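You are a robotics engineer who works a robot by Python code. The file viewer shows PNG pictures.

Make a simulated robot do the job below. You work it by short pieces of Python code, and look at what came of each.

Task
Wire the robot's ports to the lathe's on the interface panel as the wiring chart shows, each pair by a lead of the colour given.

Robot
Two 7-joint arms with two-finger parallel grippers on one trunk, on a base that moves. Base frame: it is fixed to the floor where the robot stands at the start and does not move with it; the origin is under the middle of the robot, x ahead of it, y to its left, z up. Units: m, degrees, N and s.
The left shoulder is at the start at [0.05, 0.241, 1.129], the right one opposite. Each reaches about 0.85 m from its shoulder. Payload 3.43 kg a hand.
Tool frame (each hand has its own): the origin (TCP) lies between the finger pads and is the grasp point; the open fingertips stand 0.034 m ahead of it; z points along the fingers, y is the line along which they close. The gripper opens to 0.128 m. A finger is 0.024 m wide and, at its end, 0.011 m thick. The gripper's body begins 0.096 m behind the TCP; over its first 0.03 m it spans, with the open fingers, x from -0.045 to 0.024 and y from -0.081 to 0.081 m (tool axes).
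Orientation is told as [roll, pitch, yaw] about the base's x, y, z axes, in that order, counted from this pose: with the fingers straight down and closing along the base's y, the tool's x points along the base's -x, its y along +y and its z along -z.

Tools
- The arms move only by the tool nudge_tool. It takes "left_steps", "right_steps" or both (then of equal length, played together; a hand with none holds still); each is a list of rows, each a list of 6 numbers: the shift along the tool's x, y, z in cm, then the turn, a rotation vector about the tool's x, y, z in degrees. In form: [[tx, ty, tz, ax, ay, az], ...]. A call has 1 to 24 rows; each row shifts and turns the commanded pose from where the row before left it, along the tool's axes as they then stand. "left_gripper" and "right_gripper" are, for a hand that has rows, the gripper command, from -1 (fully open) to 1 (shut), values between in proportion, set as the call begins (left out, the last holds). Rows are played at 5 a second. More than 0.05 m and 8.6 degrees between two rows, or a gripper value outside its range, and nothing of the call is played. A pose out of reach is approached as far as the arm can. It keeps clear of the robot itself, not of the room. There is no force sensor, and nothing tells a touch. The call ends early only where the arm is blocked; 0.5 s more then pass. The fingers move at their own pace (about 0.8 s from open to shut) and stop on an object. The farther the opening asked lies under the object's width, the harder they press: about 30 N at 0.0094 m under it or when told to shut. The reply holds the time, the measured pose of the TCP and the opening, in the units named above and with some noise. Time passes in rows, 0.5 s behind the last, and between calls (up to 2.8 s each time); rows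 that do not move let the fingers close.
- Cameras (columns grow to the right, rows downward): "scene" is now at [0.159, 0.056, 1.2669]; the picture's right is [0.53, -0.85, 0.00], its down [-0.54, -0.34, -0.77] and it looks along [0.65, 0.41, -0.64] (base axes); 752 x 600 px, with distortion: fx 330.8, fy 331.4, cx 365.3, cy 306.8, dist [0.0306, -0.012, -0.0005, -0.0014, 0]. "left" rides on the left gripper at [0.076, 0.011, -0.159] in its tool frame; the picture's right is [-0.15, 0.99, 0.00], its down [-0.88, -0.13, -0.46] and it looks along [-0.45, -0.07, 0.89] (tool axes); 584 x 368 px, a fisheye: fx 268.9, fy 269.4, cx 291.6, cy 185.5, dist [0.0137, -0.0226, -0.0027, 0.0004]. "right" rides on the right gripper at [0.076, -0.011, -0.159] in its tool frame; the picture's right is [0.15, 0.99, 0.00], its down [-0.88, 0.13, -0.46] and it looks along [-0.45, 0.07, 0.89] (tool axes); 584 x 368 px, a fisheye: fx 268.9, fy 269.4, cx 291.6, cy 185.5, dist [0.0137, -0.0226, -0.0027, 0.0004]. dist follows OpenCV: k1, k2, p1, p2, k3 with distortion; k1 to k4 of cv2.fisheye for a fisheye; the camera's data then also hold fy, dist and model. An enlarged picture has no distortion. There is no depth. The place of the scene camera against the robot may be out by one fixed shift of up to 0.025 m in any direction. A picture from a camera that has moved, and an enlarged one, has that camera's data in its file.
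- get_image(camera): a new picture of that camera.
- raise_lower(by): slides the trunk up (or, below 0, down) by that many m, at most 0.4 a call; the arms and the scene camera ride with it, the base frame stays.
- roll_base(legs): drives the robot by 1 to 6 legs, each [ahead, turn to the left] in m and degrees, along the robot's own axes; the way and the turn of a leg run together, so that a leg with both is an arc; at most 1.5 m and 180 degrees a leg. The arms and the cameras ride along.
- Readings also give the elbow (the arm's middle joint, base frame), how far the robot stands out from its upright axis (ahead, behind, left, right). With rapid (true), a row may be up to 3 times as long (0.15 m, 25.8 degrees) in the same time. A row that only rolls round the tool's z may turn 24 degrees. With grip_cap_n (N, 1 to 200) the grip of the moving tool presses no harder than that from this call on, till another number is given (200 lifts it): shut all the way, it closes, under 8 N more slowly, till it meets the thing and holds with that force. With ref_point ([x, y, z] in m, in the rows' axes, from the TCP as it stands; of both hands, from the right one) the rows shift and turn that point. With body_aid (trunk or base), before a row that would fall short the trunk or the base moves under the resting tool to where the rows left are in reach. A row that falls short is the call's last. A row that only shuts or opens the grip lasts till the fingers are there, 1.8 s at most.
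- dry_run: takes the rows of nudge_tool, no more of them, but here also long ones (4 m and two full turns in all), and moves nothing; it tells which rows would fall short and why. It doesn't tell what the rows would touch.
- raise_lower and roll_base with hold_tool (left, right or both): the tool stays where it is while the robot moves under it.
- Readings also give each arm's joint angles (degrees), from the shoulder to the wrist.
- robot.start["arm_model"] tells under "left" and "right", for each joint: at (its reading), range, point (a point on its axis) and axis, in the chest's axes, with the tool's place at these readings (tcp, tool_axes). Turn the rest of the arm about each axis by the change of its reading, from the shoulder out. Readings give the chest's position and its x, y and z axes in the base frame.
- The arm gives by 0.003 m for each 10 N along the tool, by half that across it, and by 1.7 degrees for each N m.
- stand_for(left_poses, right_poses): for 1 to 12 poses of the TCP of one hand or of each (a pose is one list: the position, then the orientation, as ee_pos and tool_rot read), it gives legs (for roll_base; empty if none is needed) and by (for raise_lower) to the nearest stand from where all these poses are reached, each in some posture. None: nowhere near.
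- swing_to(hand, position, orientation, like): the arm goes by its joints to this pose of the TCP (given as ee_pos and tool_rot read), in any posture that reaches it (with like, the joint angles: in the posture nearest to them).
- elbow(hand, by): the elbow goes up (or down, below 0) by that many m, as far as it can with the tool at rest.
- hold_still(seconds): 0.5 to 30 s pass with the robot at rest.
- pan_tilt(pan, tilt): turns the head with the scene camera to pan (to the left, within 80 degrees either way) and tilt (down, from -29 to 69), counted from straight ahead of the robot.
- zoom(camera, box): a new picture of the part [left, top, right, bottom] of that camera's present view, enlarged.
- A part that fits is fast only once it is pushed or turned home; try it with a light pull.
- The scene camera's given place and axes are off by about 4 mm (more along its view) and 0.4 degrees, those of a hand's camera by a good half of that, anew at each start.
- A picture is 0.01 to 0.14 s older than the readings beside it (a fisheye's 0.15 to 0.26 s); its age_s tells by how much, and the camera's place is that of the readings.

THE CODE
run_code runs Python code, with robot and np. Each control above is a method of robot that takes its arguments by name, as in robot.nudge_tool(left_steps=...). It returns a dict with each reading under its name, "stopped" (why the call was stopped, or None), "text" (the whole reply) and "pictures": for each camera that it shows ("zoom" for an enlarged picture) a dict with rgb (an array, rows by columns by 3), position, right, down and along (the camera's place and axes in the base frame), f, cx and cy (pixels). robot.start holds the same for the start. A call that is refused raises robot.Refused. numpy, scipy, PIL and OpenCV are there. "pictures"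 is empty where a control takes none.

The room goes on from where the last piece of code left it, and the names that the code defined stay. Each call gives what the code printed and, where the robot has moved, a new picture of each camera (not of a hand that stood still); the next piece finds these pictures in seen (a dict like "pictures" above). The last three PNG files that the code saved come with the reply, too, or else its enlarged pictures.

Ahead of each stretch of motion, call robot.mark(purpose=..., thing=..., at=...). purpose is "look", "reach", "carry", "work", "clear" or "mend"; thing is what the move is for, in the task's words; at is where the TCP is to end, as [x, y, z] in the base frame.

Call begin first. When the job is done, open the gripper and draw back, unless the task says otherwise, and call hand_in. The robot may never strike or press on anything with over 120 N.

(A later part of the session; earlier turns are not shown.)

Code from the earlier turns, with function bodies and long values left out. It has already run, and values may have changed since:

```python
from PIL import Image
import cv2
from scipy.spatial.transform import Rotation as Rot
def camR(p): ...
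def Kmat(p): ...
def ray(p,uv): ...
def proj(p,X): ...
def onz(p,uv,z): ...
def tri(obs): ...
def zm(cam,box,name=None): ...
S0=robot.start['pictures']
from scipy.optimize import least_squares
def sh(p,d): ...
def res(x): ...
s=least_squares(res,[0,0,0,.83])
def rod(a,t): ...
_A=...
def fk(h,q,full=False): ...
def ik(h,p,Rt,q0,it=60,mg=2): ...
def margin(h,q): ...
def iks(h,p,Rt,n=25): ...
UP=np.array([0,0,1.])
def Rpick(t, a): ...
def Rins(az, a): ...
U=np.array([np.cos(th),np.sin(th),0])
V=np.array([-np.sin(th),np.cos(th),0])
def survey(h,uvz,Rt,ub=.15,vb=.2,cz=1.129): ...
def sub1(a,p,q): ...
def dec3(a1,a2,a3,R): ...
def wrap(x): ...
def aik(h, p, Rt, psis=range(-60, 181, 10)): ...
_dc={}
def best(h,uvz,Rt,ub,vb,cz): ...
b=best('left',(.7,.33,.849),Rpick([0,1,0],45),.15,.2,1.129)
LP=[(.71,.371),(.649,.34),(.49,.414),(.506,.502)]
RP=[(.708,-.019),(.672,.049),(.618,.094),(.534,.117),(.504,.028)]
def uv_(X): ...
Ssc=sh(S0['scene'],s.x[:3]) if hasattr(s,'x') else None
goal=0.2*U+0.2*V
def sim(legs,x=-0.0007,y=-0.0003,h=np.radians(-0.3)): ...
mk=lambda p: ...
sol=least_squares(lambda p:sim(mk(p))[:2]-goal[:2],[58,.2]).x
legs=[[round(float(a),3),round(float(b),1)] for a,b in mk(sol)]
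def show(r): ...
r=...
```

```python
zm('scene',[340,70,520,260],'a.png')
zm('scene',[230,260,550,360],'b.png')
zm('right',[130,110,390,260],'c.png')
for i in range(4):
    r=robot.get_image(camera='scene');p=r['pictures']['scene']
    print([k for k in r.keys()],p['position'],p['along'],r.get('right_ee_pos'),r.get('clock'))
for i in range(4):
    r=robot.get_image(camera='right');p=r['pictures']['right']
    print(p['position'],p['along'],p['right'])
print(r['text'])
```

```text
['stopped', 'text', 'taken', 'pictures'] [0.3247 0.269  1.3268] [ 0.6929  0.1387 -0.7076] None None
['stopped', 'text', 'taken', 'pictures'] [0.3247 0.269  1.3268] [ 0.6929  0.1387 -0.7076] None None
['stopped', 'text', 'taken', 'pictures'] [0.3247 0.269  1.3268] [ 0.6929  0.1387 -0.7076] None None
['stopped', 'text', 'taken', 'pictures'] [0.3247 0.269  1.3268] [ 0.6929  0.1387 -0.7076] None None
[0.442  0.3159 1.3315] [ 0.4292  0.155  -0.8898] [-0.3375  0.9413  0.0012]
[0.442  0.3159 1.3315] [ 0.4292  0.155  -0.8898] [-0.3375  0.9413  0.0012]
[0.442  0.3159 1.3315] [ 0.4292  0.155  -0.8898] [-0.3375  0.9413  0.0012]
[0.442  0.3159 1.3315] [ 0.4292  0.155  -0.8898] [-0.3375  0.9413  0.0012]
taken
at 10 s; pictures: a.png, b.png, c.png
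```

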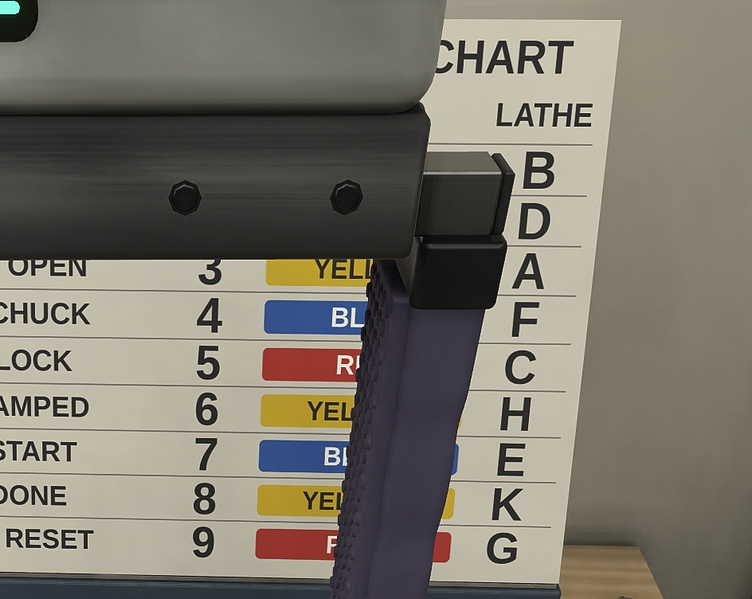

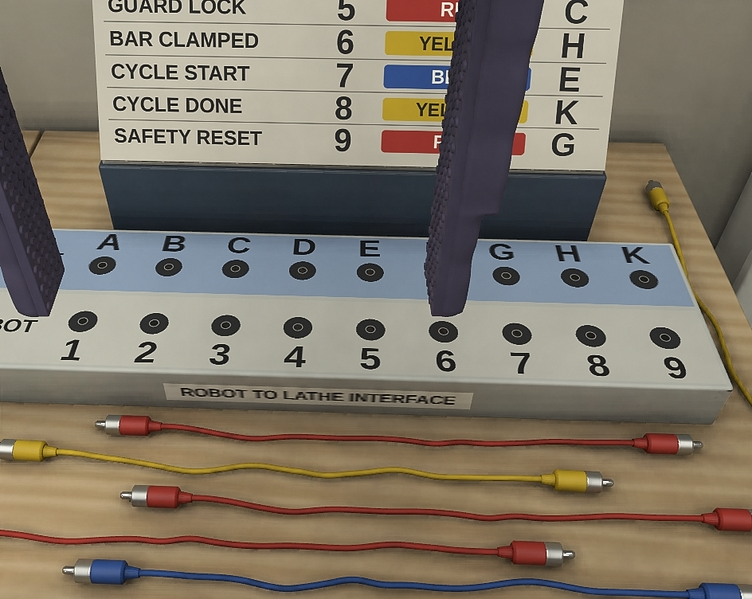

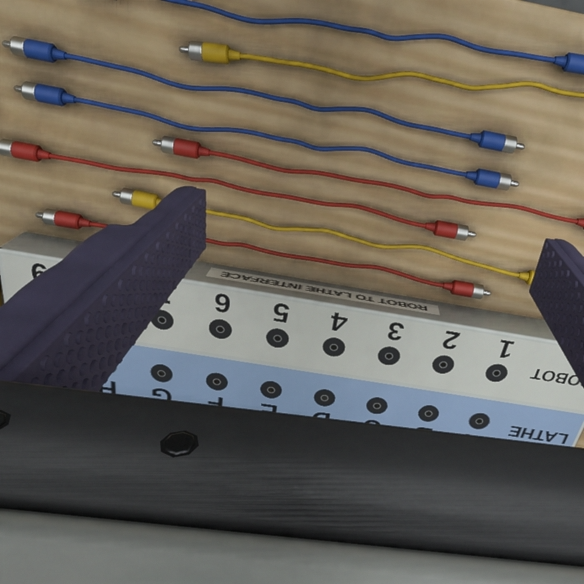

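```python
from scipy import ndimage as ndi
NAMES=[str(i) for i in range(1,10)]+list('ABCDEFGHK')
PAN=dict(u=.787,v=.1985,z=.88,th=9.4,p=.0562,d=.065)
def sockxy(n,P=None):
    P=P or PAN;i=NAMES.index(n);t=np.radians(P['th'])
    c=P['u']*U+P['v']*V+P['z']*UP
    return c+(i//9)*P['d']*np.array([np.cos(t),np.sin(t),0])+(4-i%9)*P['p']*np.array([-np.sin(t),np.cos(t),0])
def pic(cam): return robot.get_image(camera=cam)['pictures'][cam]
def zoomat(cam,base,X,half=None,shift=np.zeros(3)):
    H,W=base['rgb'].shape[:2]
    uv=proj(sh(base,shift),X)[0];half=half or (50 if cam=='scene' else 46)
    hx=half*(1.25 if cam=='scene' else 1)
    x=np.clip(uv[0],hx,W-hx);y=np.clip(uv[1],half,H-half)
    return zm(cam,[x-hx,y-half,x+hx,y+half])
def ortho(z,c,r=.02,res=1e-4):
    n=int(r/res);g=np.arange(-n,n+1)*res
    A,B=np.meshgrid(g,g)
    X=c-A[...,None]*V-B[...,None]*U
    uv=proj(z,X.reshape(-1,3)).reshape(2*n+1,2*n+1,2).astype(np.float32)
    return cv2.remap(z['rgb'],uv[...,0],uv[...,1],cv2.INTER_LINEAR,borderValue=(255,0,255)),(lambda x,y:c-(x-n)*res*V-(y-n)*res*U)
def fitdisc(z,c,r=.024):
    im,back=ortho(z,c,r)
    g=cv2.GaussianBlur(im.astype(np.float32).mean(2),(0,0),2)
    n=im.shape[0]//2
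    ker=np.zeros((281,281),np.float32);yy,xx=np.mgrid[-140:141,-140:141];rr=np.hypot(xx,yy)
    ker[(rr>70)&(rr<100)]=-1;m=(rr>122)&(rr<140);ker[m]=-ker.sum()/m.sum()
    sc=cv2.filter2D(g,-1,ker);sc[:110]=sc[-110:]=-1e9;sc[:,:110]=sc[:,-110:]=-1e9
    y,x=np.unravel_index(sc.argmax(),sc.shape)
    an=np.radians(np.arange(0,360,4));rs=np.arange(85,140,.5);pts=[]
    for a in an:
        pr=ndi.map_coordinates(g,[y+rs*np.sin(a),x+rs*np.cos(a)],order=1,mode='nearest')
        lo=pr[:8].mean();hi=pr[-8:].mean()
        if hi-lo<45 or lo>95: continue
        k=np.argmax(pr>(lo+hi)/2);pts.append([x+rs[k]*np.cos(a),y+rs[k]*np.sin(a)])
    if len(pts)<55: return None
    pts=np.array(pts)
    f=least_squares(lambda p:np.hypot(*(pts-p[:2]).T)-p[2],[x,y,110],loss='soft_l1',f_scale=1.5)
    X=back(*f.x[:2])
    return dict(uv=proj(z,X)[0],X=X,r=f.x[2]*1e-4,n=len(pts),e=float(np.median(np.abs(f.fun))))
VIEWS=[]
def strip(z): return {k:v for k,v in z.items() if k!='rgb'}
def measure_sockets(cam,shift=np.zeros(3),names=NAMES,verbose=True):
    b=pic(cam);H,W=b['rgb'].shape[:2];out={}
    for n in names:
        X=sockxy(n)
        if (X-b['position'])@b['along']<0.05: continue
        uv=proj(sh(b,shift),X)[0]
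        if not(12<uv[0]<W-12 and 12<uv[1]<H-12): continue
        z=zoomat(cam,b,X,shift=shift)
        f=fitdisc(sh(z,shift),X)
        if f and f['e']<2.5 and .009<f['r']<.013:
            out[n]=np.array([(f['uv'][0]-z['cx'])/z['f'],(f['uv'][1]-z['cy'])/z['f']])
            if verbose: print(cam,n,np.round((f['X']-X)@np.array([U,V]).T*1000,1),round(f['r']*1000,2),f['n'],round(f['e'],1))
    v=dict(cam=cam,pos=b['position'].copy(),R=camR(b),obs=out);return v
shift0=np.array([0.005,0.016,0.003])
VIEWS=[measure_sockets('scene',shift0),measure_sockets('right'),measure_sockets('left')]
Image.fromarray(pic('scene')['rgb']).save('a.png')
```

```text
scene 1 [-4.8  2. ] 11.19 90 0.5
scene 2 [-5.2  1.9] 11.15 90 0.6
scene 3 [-5.4  2. ] 11.22 90 0.3
scene 4 [-5.7  2.1] 11.22 90 0.3
scene 5 [-6.   1.8] 11.23 90 0.5
scene 6 [-6.2  1.7] 11.24 90 0.4
scene 7 [-6.6  1.4] 11.21 90 0.5
scene 8 [-6.8  1.1] 11.27 90 0.4
scene 9 [-7.2  0.8] 11.27 90 0.4
scene A [-5.7  1.3] 11.2 90 0.5
scene B [-5.8  1.4] 11.16 90 0.5
scene C [-6.2  1.3] 11.24 90 0.4
scene D [-6.3  1.5] 11.23 90 0.4
scene E [-6.6  1.2] 11.24 90 0.5
scene G [-7.1  0.9] 11.21 90 0.5
scene H [-7.3  0.6] 11.27 90 0.4
scene K [-7.6  0.3] 11.27 90 0.5
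right 1 [-3.  -1.7] 11.28 90 0.4
right 2 [-3.4 -2.2] 11.24 90 0.5
right 3 [-3.9 -2.8] 11.3 90 0.3
right 4 [-4.2 -3.1] 11.31 90 0.3
right 5 [-4.7 -3.9] 11.3 90 0.5
right 6 [-5.2 -4.3] 11.29 90 0.4
right 7 [-5.8 -5. ] 11.23 64 0.4
right A [-3.  -2.1] 11.29 90 0.4
right B [-3.5 -2.8] 11.23 90 0.6
right C [-3.9 -3.3] 11.31 90 0.3
right D [-4.4 -3.8] 11.3 90 0.3
right E [-4.8 -4.4] 11.31 90 0.3
right F [-5.3 -4.9] 11.29 90 0.4
right G [-5.7 -5.4] 11.24 90 0.4
left 1 [-3.1 -4.8] 11.22 90 0.3
left 2 [-3.3 -5.2] 11.18 90 0.5
left 3 [-3.6 -5.7] 11.24 90 0.3
left C [-3.8 -5.9] 11.28 55 0.3
left D [-4.3 -6.3] 11.23 59 0.3
at 10 s; pictures: a.png
```

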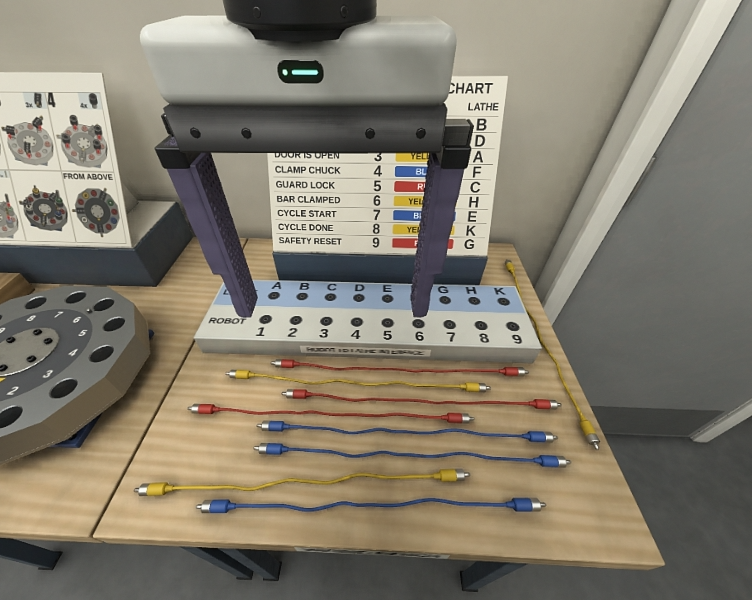

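```python
CAL={c:np.zeros(6) for c in('scene','left','right')}
def corr(cam,pos,R,c=None):
    c=CAL[cam] if c is None else c
    return pos+R@c[:3],R@Rot.from_rotvec(c[3:]).as_matrix()
def cc(cam,z):
    q=dict(z);p,R=corr(cam,np.array(z['position']),camR(z));q['position']=p;q['right'],q['down'],q['along']=R.T;return q
PK=['u','v','z','th','p','d']
def BA(views,extra=None,verbose=True):
    cams=['scene','left','right']
    x0=np.r_[[PAN[k] for k in PK],np.concatenate([CAL[c] for c in cams]),np.zeros(6*len(views))]
    def f(x):
        P=dict(zip(PK,x[:6]));C={c:x[6+6*i:12+6*i] for i,c in enumerate(cams)};r=[]
        SX={n:sockxy(n,P) for n in NAMES}
        for i,v in enumerate(views):
            e=x[24+6*i:30+6*i];p,R=corr(v['cam'],v['pos'],v['R'],C[v['cam']]+e)
            if v['obs']:
                Y=(np.array([SX[n] for n in v['obs']])-p)@R
                r+=list(((Y[:,:2]/Y[:,2:]-np.array(list(v['obs'].values())))*Y[:,2:]/1e-4).ravel())
            r+=list(e[:3]/5e-4)+list(e[3:]/np.radians(.06))
        for c in cams:
            r+=list(C[c][:3]/(.013 if c=='scene' else .002))+list(C[c][3:]/np.radians(.35 if c=='scene' else .22))
        if extra: r+=list(extra(P,C))
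        return np.array(r)
    s=least_squares(f,x0,x_scale='jac',loss='soft_l1',f_scale=2)
    PAN.update(dict(zip(PK,map(float,s.x[:6]))))
    for i,c in enumerate(cams): CAL[c]=s.x[6+6*i:12+6*i]
    cov=np.linalg.inv(s.jac.T@s.jac)
    if verbose:
        print({k:round(v,5) for k,v in PAN.items()},'sd',np.sqrt(np.diag(cov))[:6],'rms',s.fun.std())
        for c in cams: print(c,CAL[c][:3]*1000,np.degrees(CAL[c][3:]))
    return s
s_=BA(VIEWS)
zm('right',[160,120,252,212],'a.png');zm('right',[340,140,432,232],'b.png')
zm('scene',[255,335,380,435],'c.png')
```

```text
{'u': 0.77819, 'v': 0.19543, 'z': 0.88631, 'th': 8.98954, 'p': 0.05595, 'd': 0.06407} sd [0.0037 0.0025 0.0047 0.1494 0.0005 0.0006] rms 0.44482641828742386
scene [-7.1756 -8.776   0.8993] [ 0.1149 -0.2225  0.0957]
left [-0.1977 -0.1484  0.0443] [-0.0732 -0.0379  0.0713]
right [ 0.017  -0.0186  0.0096] [-0.0058  0.008  -0.0395]
at 10 s; pictures: a.png, b.png, c.png
```

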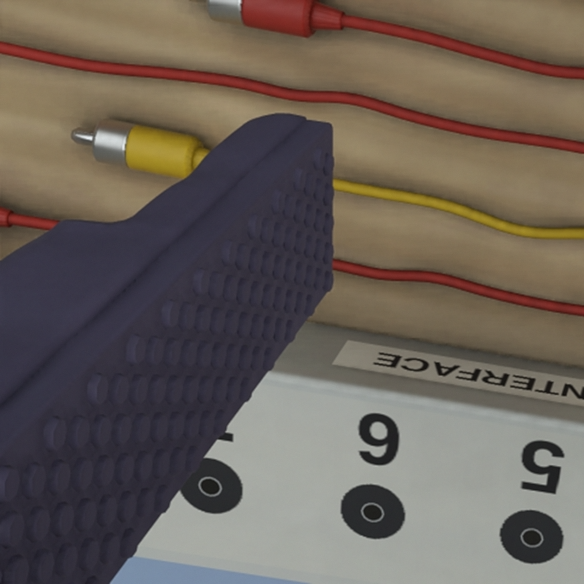

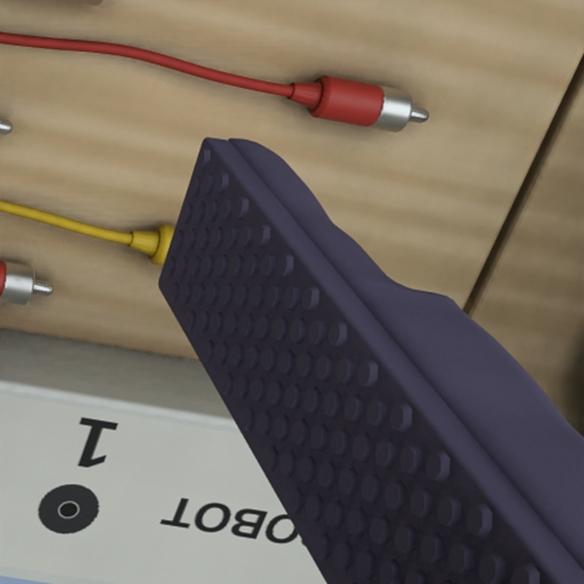

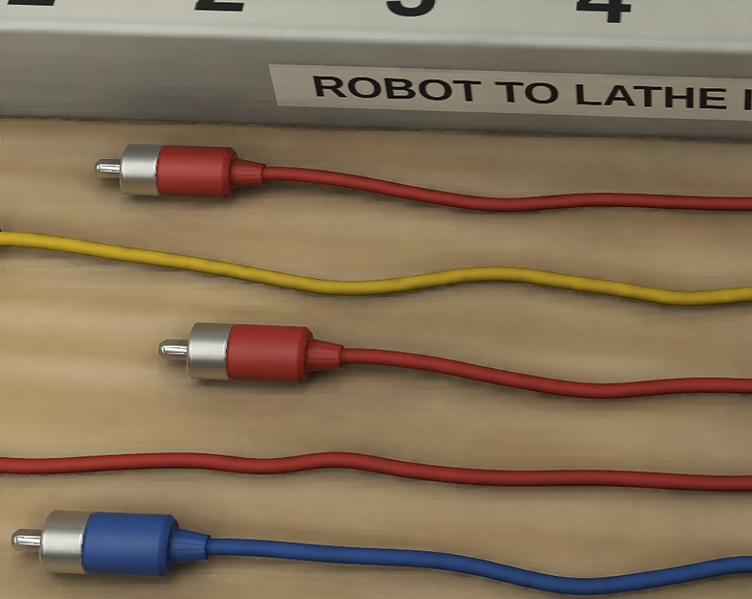

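```python
PM=dict(r=.00725,sl=.011,bk=.032,pl=.009,pr=.00225)
def unit(v): v=np.array(v,float);return v/np.linalg.norm(v)
def plug_edges(o,P,t,M=None):
    # returns 3D points, tangents, kinds ; P shoulder centre, t tip direction
    M=M or PM;r=M['r'];w=o-P;ax=w@t;wp=w-ax*t;D=np.linalg.norm(wp);e1=wp/D;e2=np.cross(t,e1)
    X=[];T=[];K=[]
    def side(r,ss,k):
        c=r/D;s_=np.sqrt(1-c*c)
        for sg in(1,-1):
            for s in ss: X.append(P+s*t+r*(c*e1+sg*s_*e2));T.append(t);K.append(k)
    def arc(r,s,angs,k):
        for a in np.radians(angs): X.append(P+s*t+r*(np.cos(a)*e1+np.sin(a)*e2));T.append(-np.sin(a)*e1+np.cos(a)*e2);K.append(k)
    side(r,np.linspace(-.029,-.0125,10),0);side(r,np.linspace(-.0095,-.002,6),1)
    arc(r,-M['sl'],np.linspace(-70,70,15),2)
    an=np.r_[np.linspace(-70,-32,4),np.linspace(32,70,4)]
    arc(r-.0002,-.0003,an if ax<0 else an+180,3)
    side(M['pr'],np.linspace(.0052,.0068,4),4)
    return np.array(X),np.array(T),np.array(K)
def lab(z):
    if '_lab' not in z:
        L=cv2.cvtColor(z['rgb'],cv2.COLOR_RGB2LAB).astype(np.float32);L[...,0]*=.45
        z['_lab']=cv2.GaussianBlur(L,(0,0),.9)
    return z['_lab']
def search(z,uv,nr,rad):
    L=lab(z);ds=np.arange(-rad-1,rad+1.01,.5)
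    pts=uv[:,None]+ds[None,:,None]*nr[:,None]
    pr=cv2.remap(L,pts[...,0].astype(np.float32),pts[...,1].astype(np.float32),cv2.INTER_LINEAR,borderMode=cv2.BORDER_REPLICATE)
    g=np.linalg.norm(pr[:,4:]-pr[:,:-4],axis=2);d=ds[2:-2]
    gw=g*np.exp(-.5*(d/rad*.9)**2);k=gw.argmax(1);i=np.arange(len(uv))
    k=np.clip(k,1,len(d)-2);a,b,c=g[i,k-1],g[i,k],g[i,k+1]
    off=np.clip(.5*(a-c)/np.minimum(a-2*b+c,-1e-6),-1,1)*.5
    return d[k]+off,b
def fitplug(zs_,pose,x0,prior=None,rads=(.003,.002,.001,.0006),vis=None,M=None):
    x=np.array(x0,float)
    for rad in rads:
        data=[]
        for z in zs_:
            P,t=pose(x)[:2];o=z['position'];X,T,K=plug_edges(o,P,t,M(x) if M else None)
            uv=proj(z,X);tg=proj(z,X+T*1e-4)-uv;tg/=np.linalg.norm(tg,axis=1)[:,None];nr=np.c_[-tg[:,1],tg[:,0]]
            sc=z['f']/((P-o)@z['along'])
            d,g=search(z,uv,nr,max(2.,round(rad*sc)))
            H,W=z['rgb'].shape[:2]
            ok=(g>3.5)&(uv[:,0]>3)&(uv[:,0]<W-3)&(uv[:,1]>3)&(uv[:,1]<H-3)
            if vis: ok&=vis(o,X)
            data.append((z,uv+d[:,None]*nr,nr,ok))
        def f(x):
            P,t=pose(x)[:2];r=[]
            for z,tgt,nr,ok in data:
                X,T,K=plug_edges(z['position'],P,t,M(x) if M else None)
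                r.append((((proj(z,X)-tgt)*nr).sum(1))[ok]/.7)
            if prior: r.append(prior(x))
            return np.concatenate(r)
        s=least_squares(f,x,loss='cauchy',f_scale=max(1.,rad*1500),x_scale='jac',max_nfev=30);x=s.x
    return x,float(np.median(np.abs(s.fun))*.7),int(sum(d[3].sum() for d in data)),s
def overlay(z,P,t,pts=(),crop=None):
    im=z['rgb'].copy();X,T,K=plug_edges(z['position'],P,t)
    for q in proj(z,np.vstack([X,P+PM['pl']*t])): cv2.circle(im,tuple(np.round(q*16).astype(int)),14,(0,255,0),-1,cv2.LINE_AA,4)
    for X in pts: cv2.drawMarker(im,tuple(np.round(proj(z,X)[0]).astype(int)),(255,0,255),cv2.MARKER_CROSS,12,1)
    if crop:
        c=np.round(proj(z,P-.012*t)[0]).astype(int);im=np.pad(im,((400,400),(400,400),(0,0)))[c[1]+400-crop[1]:c[1]+400+crop[1],c[0]+400-crop[0]:c[0]+400+crop[0]]
    return im
def zoomc(cam,X,half=None,b=None):
    b=b or pic(cam);bc=cc(cam,b);return cc(cam,zoomat(cam,bc,X,half))
ZP=.8535
px={'Rn':[(288,363),(511,371)],'Y7':[(242,374),(472,386)],'R6':[(299,394),(543,404)],'R5':[(206,409),(453,418)],'B4':[(276,426),(536,436)],'B3':[(274,449),(549,460)],'Y2':[(157,489),(448,475)],'B1':[(220,506),(522,504)],'Ys':[(511,267),(588,427)]}
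bs=pic('scene');br=pic('right');bsc=cc('scene',bs)
PL={};tiles=[]
def tabpose(x): return np.array([x[0],x[1],x[2]]),np.array([np.cos(x[3]),np.sin(x[3]),0])
for k,v in px.items():
    for j,uv in enumerate(v):
        t=(V if j==0 else -V) if k!='Ys' else (U if j==0 else -U)
        P=onz(bsc,uv,ZP)+.0215*t
        z=zoomc('scene',P-.012*t,b=bs)
        x,e,n,_=fitplug([z],tabpose,[*P,np.arctan2(t[1],t[0])],prior=lambda x:np.array([(x[2]-ZP)/1e-5]))
        PL[k,j]=x;tiles.append(overlay(z,*tabpose(x),crop=(110,80)))
        print(k,j,uv_(x[:3]),round(np.degrees(x[3])-9.4,1),round(e,2),n)
Image.fromarray(np.vstack([np.hstack(tiles[i:i+4]+[tiles[0]*0]*(4-len(tiles[i:i+4]))) for i in range(0,18,4)])).save('a.png')
# fingertip corners against the nominal model
r0=r if 'right_ee_pos' in r else None
za=zm('right',[160,120,252,212]);zb=zm('right',[340,140,432,232])
def Rtool(rpy): return Rot.from_euler('xyz',rpy,degrees=True).as_matrix()@np.diag([-1.,1,-1])
Rr=Rtool([0,0,11.3]);pr=np.array([0.5151,0.3425,1.1723])
print((za['position']-pr)@Rr)
print(proj(za,pr+np.array([[.012,-.064,.034],[-.012,-.064,.034]])@Rr.T),proj(zb,pr+np.array([[.012,.064,.034],[-.012,.064,.034]])@Rr.T))
```

```text
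Rn 0 [0.707 0.39  0.853] 89.3 0.32 62
Rn 1 [ 0.703 -0.036  0.853] -90.4 0.35 62
Y7 0 [0.683 0.461 0.853] 88.0 0.35 63
Y7 1 [0.669 0.036 0.853] -91.7 0.36 58
R6 0 [0.649 0.358 0.853] 88.8 0.34 63
R6 1 [ 0.643 -0.067  0.853] -90.7 0.24 57
R5 0 [0.619 0.498 0.853] 89.0 0.3 60
R5 1 [0.615 0.073 0.854] -90.2 0.18 58
B4 0 [0.594 0.384 0.854] 89.5 0.22 60
B4 1 [ 0.591 -0.042  0.854] -90.1 0.24 57
B3 0 [0.561 0.379 0.853] 89.2 0.37 62
B3 1 [ 0.557 -0.047  0.853] -90.2 0.42 55
Y2 0 [0.503 0.519 0.854] 94.2 0.32 62
Y2 1 [0.535 0.095 0.854] -85.6 0.37 62
B1 0 [0.487 0.431 0.854] 92.0 0.26 60
B1 1 [0.503 0.006 0.854] -87.6 0.33 61
Ys 0 [ 1.01  -0.091  0.853] 1.3 0.14 58
Ys 1 [ 0.584 -0.1    0.854] -179.1 0.32 61
[ 0.0769 -0.0118 -0.1592]
[[344.081  129.2929]
 [343.0007 293.8287]] [[196.3109 138.4487]
 [149.4726 288.5541]]
at 10 s; pictures: a.png
```

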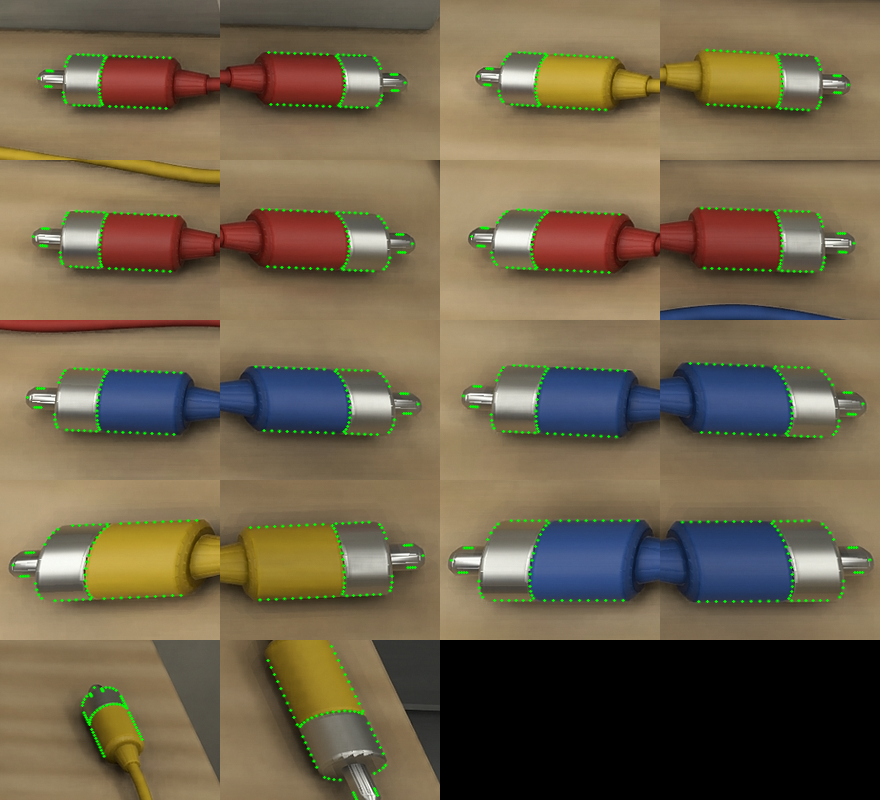

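```python
# joint fit of plug height and size from scene + right camera
rows=[]
for key in [('Rn',0),('R6',0),('B4',0),('B3',0),('B1',0),('R5',1),('Y2',1),('B1',1),('B3',1),('R5',0)]:
    P,t=tabpose(PL[key]);zz=[zoomc('scene',P-.012*t,b=bs),zoomc('right',P-.012*t,b=br)]
    x,e,n,_=fitplug(zz,tabpose,[*PL[key],.00725,.011],M=lambda x:dict(PM,r=x[4],sl=x[5]))
    rows.append(x);print(key,uv_(x[:3]),x[2].round(4),x[4:]*1000,round(e,2),n)
print(np.median(rows,0))
# finger profile: rectify onto the tool plane x=+0.012
zf=cc('scene',zm('scene',[150,130,400,330]))
def planeimg(z,o,ex,ey,nx,ny,res):
    A,B=np.meshgrid(np.arange(nx)*res,np.arange(ny)*res)
    uv=proj(z,(o+A[...,None]*ex+B[...,None]*ey).reshape(-1,3)).reshape(ny,nx,2).astype(np.float32)
    return cv2.remap(z['rgb'],uv[...,0],uv[...,1],cv2.INTER_LINEAR)
im=planeimg(zf,pr+Rr@[.012,.1,-.11],-Rr[:,1],Rr[:,2],300,800,2e-4).copy()
for i in range(0,800,50): cv2.line(im,(0,i),(15,i),(255,0,0),1)
for i in range(0,300,50): cv2.line(im,(i,0),(i,800),(255,255,0),1)
Image.fromarray(im).save('a.png')
zp=cc('scene',zm('scene',[180,270,380,430],'b.png'))
ZZ=zp
im=planeimg(zp,.90*U+.56*V+PAN['z']*UP,-V,-U,800,760,2.5e-4);Image.fromarray(im).save('c.png')
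```

```text
('Rn', 0) [0.71  0.391 0.849] 0.8493 [ 7.2509 10.9878] 0.28 122
('R6', 0) [0.652 0.36  0.848] 0.8482 [ 7.3077 10.9234] 0.31 124
('B4', 0) [0.596 0.385 0.849] 0.8489 [ 7.3219 10.7322] 0.29 117
('B3', 0) [0.562 0.38  0.849] 0.8493 [ 7.3229 10.7529] 0.27 116
('B1', 0) [0.488 0.433 0.849] 0.8488 [ 7.3224 10.9401] 0.33 119
('R5', 1) [0.618 0.071 0.848] 0.8483 [ 7.3084 11.1673] 0.31 117
('Y2', 1) [0.536 0.093 0.849] 0.8485 [ 7.3146 11.1152] 0.37 111
('B1', 1) [0.504 0.004 0.848] 0.8482 [ 7.3498 10.9682] 0.33 121
('B3', 1) [ 0.559 -0.049  0.849] 0.8487 [ 7.3259 10.9425] 0.26 110
('R5', 0) [0.621 0.501 0.849] 0.8493 [ 7.2707 10.9509] 0.29 120
[0.528  0.4641 0.8488 1.7144 0.0073 0.0109]
at 10 s; pictures: a.png, b.png, c.png
```

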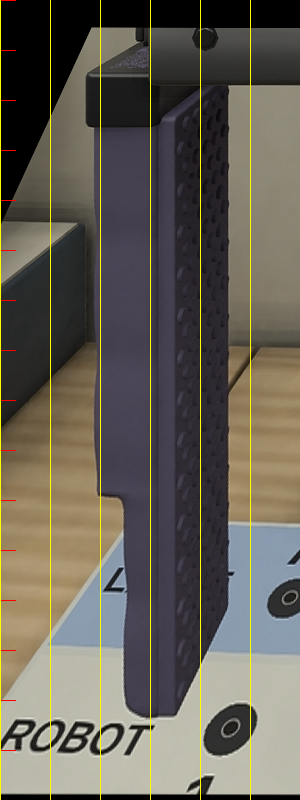

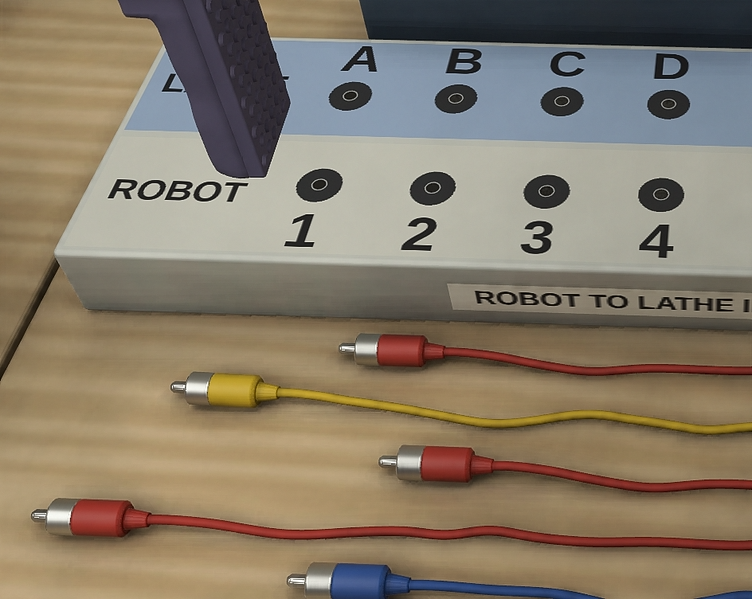

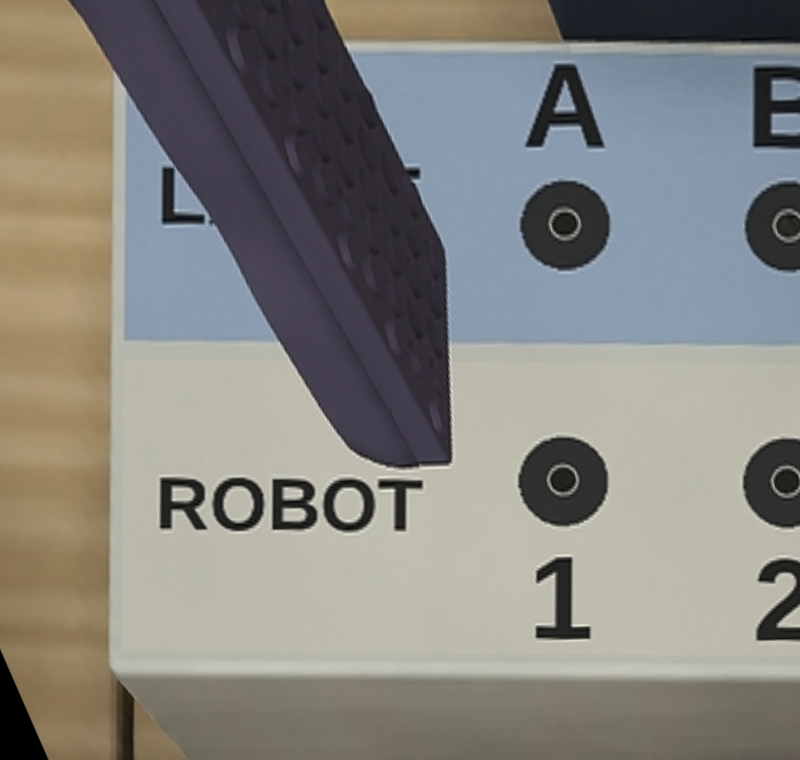

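```python
PM['r']=.0073
ZP=.8488
for key in list(PL):
    P,t=tabpose(PL[key]);z=zoomc('scene',P-.012*t,b=bs)
    P=onz(z,proj(z,P)[0],ZP)
    PL[key]=fitplug([z],tabpose,[*P,PL[key][3]],prior=lambda x:np.array([(x[2]-ZP)/1e-5]),rads=(.001,.0006))[0]
LAST={'left_joint angles':[3.7,124.4,29.9,114.1,-44.1,101.2,-142.8],'right_joint angles':[114.6,5.7,-79.5,86.2,-65.7,103.5,-94.3],'chest position':[0.1581,0.2358,1.198],'chest axes':[[0.9805,0.1965,0.0],[-0.1965,0.9805,0.0],[0,0,1.]]}
def W(u,v,z): return u*U+v*V+z*UP
def rpy(R): return Rot.from_matrix(R@np.diag([-1.,1,-1])).as_euler('xyz',degrees=True)
def gpt(a,D=.0063):
    a=np.radians(a);return np.array([-.012+D*np.sin(a),0,.034-D*np.cos(a)])
G0=gpt(45)
def pose_at(G,R,g=G0): return (np.array(G)-R@g,R)
def chest(): return np.array(LAST['chest position']),np.array(LAST['chest axes']).T
def sols(h,pose,psis=range(-60,221,10)):
    c,C=chest();return aik(h,C.T@(pose[0]-c),C.T@pose[1],psis)
def fkw(h,q):
    c,C=chest();p,R,pts,_=fk(h,q,True);return C@p+c,C@R,pts@C.T+c
def RI(az,a=45): return Rins(az+9.4,a)
SG=-.023
P,t=tabpose(PL['Rn',0]);preL=pose_at(P+SG*t+.06*UP-.02*t-.008*U,Rpick(t,45))
waitR=pose_at(W(.68,-.09,.96),Rpick(-V,0))
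for h,ps in(('left',preL),('right',waitR)):
    S=[x for x in sols(h,ps) if x[2][5]<0];S.sort(key=lambda x:-x[0])
    for x in S[:4]: print(h,int(x[0]),x[1],np.round(x[2]))
    q0=np.array(LAST[h+'_joint angles']);q1=S[0][2]
    for f in np.linspace(0,1,9):
        p,R,pts=fkw(h,q0+(q1-q0)*f);print('  ',uv_(p),uv_(pts[5]),uv_(pts[3]))
```

```text
left 11 130 [  99.  -12. -129.   58.   98. -101.  -30.]
left 8 120 [  95.   -9. -120.   58.   90. -106.  -30.]
left 8 140 [ 102.  -15. -137.   58.  107.  -96.  -31.]
left 3 110 [  90.   -7. -112.   58.   81. -111.  -30.]
   [0.48  0.542 1.219] [0.479 0.542 1.455] [0.233 0.7   1.382]
   [0.553 0.501 1.25 ] [0.492 0.672 1.4  ] [0.22  0.744 1.296]
   [0.656 0.538 1.305] [0.53  0.737 1.297] [0.244 0.76  1.206]
   [0.78  0.593 1.267] [0.596 0.718 1.188] [0.302 0.746 1.133]
   [0.89  0.546 1.132] [0.668 0.624 1.112] [0.379 0.704 1.093]
   [0.915 0.404 0.982] [0.717 0.488 1.078] [0.457 0.64  1.091]
   [0.846 0.293 0.876] [0.729 0.351 1.072] [0.517 0.559 1.122]
   [0.758 0.288 0.853] [0.717 0.242 1.081] [0.545 0.471 1.174]
   [0.702 0.333 0.935] [0.702 0.166 1.102] [0.538 0.382 1.231]
right 30 100 [ 108.   57. -109.   97.   99.  -85.  -50.]
right 22 90 [ 95.  58. -91.  97.  93. -92. -49.]
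right 21 110 [ 120.   53. -126.   97.  106.  -77.  -51.]
right 15 80 [  81.   57.  -73.   97.   86. -100.  -49.]
   [0.564 0.254 1.173] [0.564 0.254 1.409] [ 0.534 -0.034  1.331]
   [0.525 0.314 1.192] [0.596 0.217 1.394] [ 0.534 -0.069  1.324]
   [0.534 0.36  1.261] [0.625 0.176 1.377] [ 0.531 -0.103  1.316]
   [0.614 0.365 1.334] [0.649 0.133 1.358] [ 0.525 -0.136  1.307]
   [0.74  0.311 1.359] [0.668 0.088 1.335] [ 0.514 -0.168  1.297]
   [0.852 0.204 1.305] [0.68  0.042 1.311] [ 0.5   -0.198  1.286]
   [0.886 0.075 1.187] [ 0.687 -0.005  1.284] [ 0.483 -0.226  1.274]
   [ 0.82  -0.033  1.061] [ 0.687 -0.052  1.255] [ 0.463 -0.252  1.262]
   [ 0.68  -0.097  0.99 ] [ 0.68  -0.097  1.226] [ 0.439 -0.276  1.25 ]
at 10 s; pictures: 148_zoom.png, 149_zoom.png, 150_zoom.png
```

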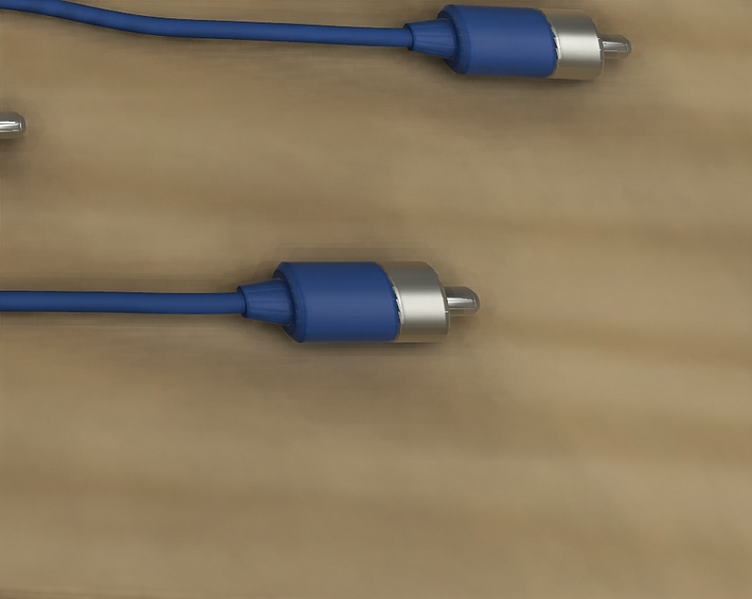

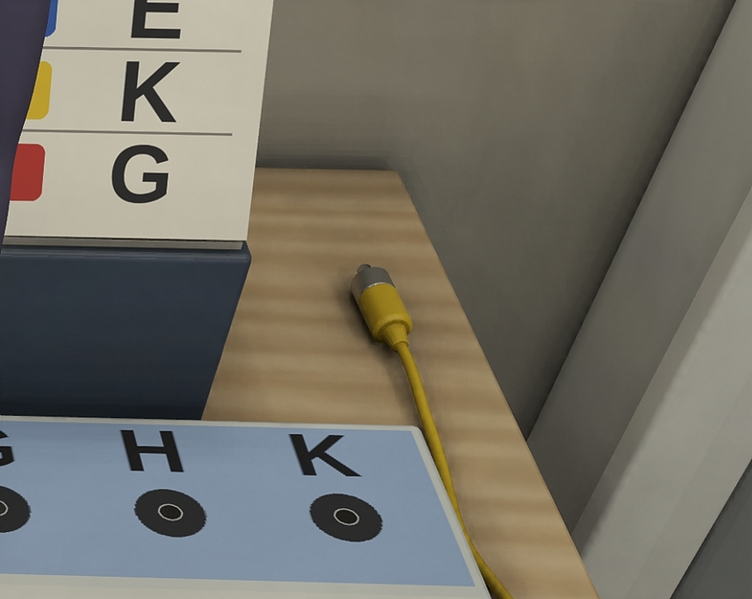

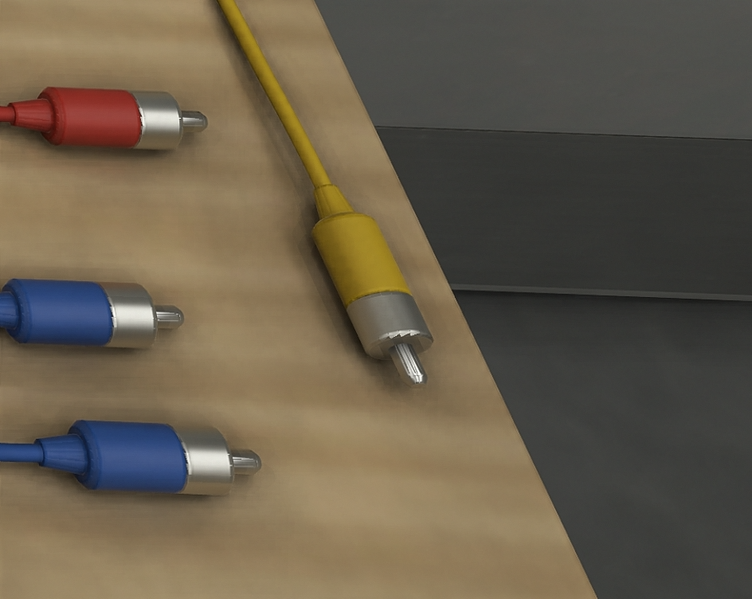

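```python
def swingcheck(h,ps,verbose=False,top=3):
    S=[x for x in sols(h,ps,range(60,141,10)) if x[2][5]<0 and x[0]>12]
    q0=np.array(LAST[h+'_joint angles']);p0=fkw(h,q0)[0];out=[]
    for x in S:
        pts=np.array([fkw(h,q0+(x[2]-q0)*f)[0] for f in np.linspace(0,1,17)])
        d=ps[0]-p0;s_=np.clip((pts-p0)@d/(d@d),0,1);dev=np.linalg.norm(pts-p0-s_[:,None]*d,axis=1).max()
        out.append((round(dev,3),round(pts[:,2].min(),3),round((pts@U).max(),3),int(x[0]),x[1],np.round(x[2]).tolist()))
    out.sort();return out[:top]
for G,a in [((.72,.42,1.02),-30),((.72,.42,1.02),-10),((.74,.40,1.05),-45)]:
    print('L',G,a,swingcheck('left',pose_at(W(*G),Rpick(V,a))))
for G,az,a in [((.76,.40,1.05),-45,40)]:
    print('L',G,az,swingcheck('left',pose_at(W(*G),RI(az,a))))
for G,a in [((.70,-.09,1.0),-30),((.70,-.05,1.05),-45)]:
    print('R',G,a,swingcheck('right',pose_at(W(*G),Rpick(-V,a))))
for G,az,a in [((.76,.05,1.1),45,30),((.78,.1,1.15),45,20),((.76,.0,1.05),45,45)]:
    print('R',G,az,swingcheck('right',pose_at(W(*G),RI(az,a))))
```

```text
L (0.72, 0.42, 1.02) -30 [(np.float64(0.313), np.float64(1.028), np.float64(0.869), 13, 120, [121.0, 42.0, -133.0, 78.0, 148.0, -67.0, -78.0]), (np.float64(0.326), np.float64(1.034), np.float64(0.864), 26, 110, [114.0, 46.0, -120.0, 78.0, 138.0, -71.0, -72.0]), (np.float64(0.343), np.float64(1.039), np.float64(0.861), 35, 100, [106.0, 48.0, -106.0, 78.0, 129.0, -75.0, -68.0])]
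L (0.72, 0.42, 1.02) -10 [(np.float64(0.308), np.float64(1.04), np.float64(0.879), 19, 120, [122.0, 34.0, -127.0, 81.0, 128.0, -73.0, -60.0]), (np.float64(0.322), np.float64(1.045), np.float64(0.877), 31, 110, [116.0, 38.0, -116.0, 81.0, 120.0, -79.0, -56.0]), (np.float64(0.337), np.float64(1.048), np.float64(0.874), 30, 100, [108.0, 40.0, -103.0, 81.0, 112.0, -85.0, -53.0])]
L (0.74, 0.4, 1.05) -45 [(np.float64(0.362), np.float64(1.049), np.float64(0.868), 19, 100, [103.0, 47.0, -106.0, 69.0, 144.0, -75.0, -78.0]), (np.float64(0.376), np.float64(1.054), np.float64(0.866), 28, 90, [95.0, 48.0, -91.0, 69.0, 135.0, -79.0, -74.0]), (np.float64(0.389), np.float64(1.057), np.float64(0.864), 31, 80, [86.0, 47.0, -77.0, 69.0, 126.0, -83.0, -70.0])]
L (0.76, 0.4, 1.05) -45 [(np.float64(0.233), np.float64(1.063), np.float64(0.789), 14, 110, [126.0, 59.0, -132.0, 108.0, 115.0, -26.0, -14.0]), (np.float64(0.24), np.float64(1.063), np.float64(0.791), 33, 100, [112.0, 64.0, -114.0, 108.0, 104.0, -33.0, -9.0]), (np.float64(0.251), np.float64(1.063), np.float64(0.793), 35, 90, [94.0, 66.0, -91.0, 108.0, 97.0, -42.0, -6.0])]
R (0.7, -0.09, 1.0) -30 [(np.float64(0.337), np.float64(1.022), np.float64(0.858), 15, 120, [-50.0, 125.0, 34.0, 81.0, 147.0, -69.0, -87.0]), (np.float64(0.35), np.float64(1.022), np.float64(0.929), 14, 110, [122.0, 60.0, -132.0, 81.0, 138.0, -73.0, -82.0]), (np.float64(0.36), np.float64(1.022), np.float64(0.932), 32, 100, [111.0, 64.0, -114.0, 81.0, 129.0, -78.0, -77.0])]
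R (0.7, -0.05, 1.05) -45 [(np.float64(0.358), np.float64(1.062), np.float64(0.93), 19, 100, [112.0, 64.0, -115.0, 79.0, 145.0, -77.0, -82.0]), (np.float64(0.368), np.float64(1.064), np.float64(0.933), 27, 90, [98.0, 66.0, -94.0, 79.0, 136.0, -82.0, -77.0]), (np.float64(0.378), np.float64(1.065), np.float64(0.936), 28, 80, [83.0, 65.0, -73.0, 79.0, 128.0, -86.0, -73.0])]
R (0.76, 0.05, 1.1) 45 [(np.float64(0.198), np.float64(1.108), np.float64(0.776), 23, 100, [123.0, 70.0, -123.0, 117.0, 98.0, -24.0, 1.0]), (np.float64(0.222), np.float64(1.108), np.float64(0.781), 27, 90, [98.0, 73.0, -94.0, 117.0, 92.0, -32.0, 3.0]), (np.float64(0.251), np.float64(1.108), np.float64(0.788), 27, 80, [72.0, 71.0, -64.0, 117.0, 87.0, -41.0, 2.0])]
R (0.78, 0.1, 1.15) 45 [(np.float64(0.125), np.float64(1.153), np.float64(0.759), 12, 110, [132.0, 59.0, -134.0, 117.0, 71.0, -7.0, 36.0]), (np.float64(0.166), np.float64(1.153), np.float64(0.764), 27, 100, [117.0, 64.0, -116.0, 117.0, 78.0, -16.0, 24.0]), (np.float64(0.195), np.float64(1.152), np.float64(0.768), 19, 120, [-38.0, 127.0, 33.0, 117.0, -37.0, -3.0, 149.0])]
R (0.76, 0.0, 1.05) 45 [(np.float64(0.244), np.float64(1.066), np.float64(0.824), 25, 100, [121.0, 68.0, -121.0, 109.0, 106.0, -40.0, -9.0]), (np.float64(0.264), np.float64(1.066), np.float64(0.83), 34, 90, [99.0, 71.0, -95.0, 109.0, 99.0, -48.0, -6.0]), (np.float64(0.286), np.float64(1.066), np.float64(0.837), 34, 80, [76.0, 69.0, -67.0, 109.0, 93.0, -56.0, -5.0])]
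at 10 s; pictures: none, as the robot has not moved
```

```python
tR=pose_at(W(.78,.03,1.12),RI(45,25));tL=pose_at(W(.78,.43,1.10),RI(-45,30))
cR=swingcheck('right',tR,top=6);cL=swingcheck('left',tL,top=6)
print(cR);print(cL)
qR=[c for c in cR if c[4]==100 and c[5][0]>0][0][5];qL=[c for c in cL if c[4]==100 and c[5][0]>0][0][5]
def upd(r):
    LAST.update({k:v for k,v in r.items() if k not in('text','pictures')})
    return r
def brief(r):
    print('t',r['clock'],'stopped',r['stopped'])
    for h in('left','right'):
        print(' ',h,uv_(np.array(r[h+'_ee_pos'])),r[h+'_tool_rot'],r[h+'_opening'],r[h+'_joint angles'])
    print('  chest',r['chest position'],r['robot x, y, heading'])
try:
    robot.mark(purpose='reach',thing='red lead, right plug',at=tR[0].tolist())
    r=upd(robot.swing_to(hand='right',position=tR[0].tolist(),orientation=rpy(tR[1]).tolist(),like=qR));brief(r)
    robot.mark(purpose='reach',thing='red lead, left plug',at=tL[0].tolist())
    r=upd(robot.swing_to(hand='left',position=tL[0].tolist(),orientation=rpy(tL[1]).tolist(),like=qL));brief(r)
except robot.Refused as e: print('refused',e)
print(tR[0],rpy(tR[1]),tL[0],rpy(tL[1]));print(r['text'])
```

```text
[(np.float64(0.221), np.float64(1.126), np.float64(0.799), 21, 100, [125.0, 71.0, -125.0, 112.0, 114.0, -20.0, -17.0]), (np.float64(0.238), np.float64(1.126), np.float64(0.801), 31, 90, [99.0, 74.0, -95.0, 112.0, 103.0, -28.0, -10.0]), (np.float64(0.26), np.float64(1.126), np.float64(0.806), 31, 80, [71.0, 72.0, -63.0, 112.0, 95.0, -36.0, -8.0]), (np.float64(0.266), np.float64(1.064), np.float64(0.817), 17, 130, [-28.0, 130.0, 13.0, 112.0, -133.0, -13.0, -115.0]), (np.float64(0.281), np.float64(1.126), np.float64(0.816), 31, 70, [53.0, 67.0, -39.0, 112.0, 89.0, -44.0, -7.0]), (np.float64(0.289),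 np.float64(1.126), np.float64(0.799), 25, 110, [-40.0, 115.0, 35.0, 112.0, 136.0, -13.0, -34.0])]
[(np.float64(0.253), np.float64(1.108), np.float64(0.798), 27, 100, [118.0, 68.0, -120.0, 104.0, 125.0, -28.0, -30.0]), (np.float64(0.259), np.float64(1.108), np.float64(0.797), 39, 90, [97.0, 70.0, -94.0, 104.0, 113.0, -35.0, -23.0]), (np.float64(0.268), np.float64(1.108), np.float64(0.798), 39, 80, [76.0, 69.0, -67.0, 104.0, 104.0, -42.0, -19.0]), (np.float64(0.278), np.float64(1.108), np.float64(0.8), 39, 70, [59.0, 64.0, -46.0, 104.0, 96.0, -50.0, -17.0]), (np.float64(0.285), np.float64(1.108), np.float64(0.805), 18, 110, [-47.0, 117.0, 41.0, 104.0, 144.0, -22.0, -44.0]), (np.float64(0.289), np.float64(1.108), np.float64(0.802), 39, 60, [49.0, 58.0, -31.0, 104.0, 90.0, -58.0, -16.0])]
t 14.5 stopped None
  left [0.48  0.542 1.219] [0.0, 0.0, 11.3] 0.1278 [3.6, 124.3, 29.8, 114.3, -44.2, 101.1, -142.7]
  right [0.759 0.009 1.126] [-0.2, -65.0, 54.4] 0.128 [117.7, 72.3, -117.3, 112.6, 109.2, -21.8, -13.4]
  chest [0.1589, 0.2363, 1.1996] [0.1607, 0.2354, 11.4]
t 19.4 stopped None
  left [0.759 0.45  1.108] [0.0, -60.3, -35.6] 0.1278 [108.6, 69.4, -108.8, 104.3, 119.9, -29.7, -27.8]
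  right [0.759 0.009 1.126] [-0.5, -64.9, 54.8] 0.128 [117.3, 72.3, -117.6, 112.7, 109.0, -21.2, -13.6]
  chest [0.1577, 0.2362, 1.2037] [0.1607, 0.2354, 11.4]
[0.7472 0.1326 1.1256] [  0.  -65.   54.4] [0.6754 0.5687 1.1082] [ -0.  -60.  -35.6]
clock: 19.4
left_ee_pos: [0.6754, 0.5684, 1.1076]
left_tool_rot: [0.0, -60.3, -35.6]
left_opening: 0.1278
left_joint angles: [108.6, 69.4, -108.8, 104.3, 119.9, -29.7, -27.8]
left_elbow: [0.2227, 0.7841, 1.2383]
right_ee_pos: [0.7475, 0.1327, 1.1257]
right_tool_rot: [-0.5, -64.9, 54.8]
right_opening: 0.128
right_joint angles: [117.3, 72.3, -117.6, 112.7, 109.0, -21.2, -13.6]
right_elbow: [0.4113, -0.2547, 1.2448]
trunk travel left (down, up): [-0.37, 0.031]
robot x, y, heading: [0.1607, 0.2354, 11.4]
stands out: [0.651, 0.28, 0.59, 0.598]
chest position: [0.1577, 0.2362, 1.2037]
chest axes: [[0.9805, 0.1965, 0.0], [-0.1965, 0.9805, 0.0], [0.0, 0.0, 1.0]]
head pan, tilt: [0.0, 45.0]
at 19 s; pictures: scene, right, left
```

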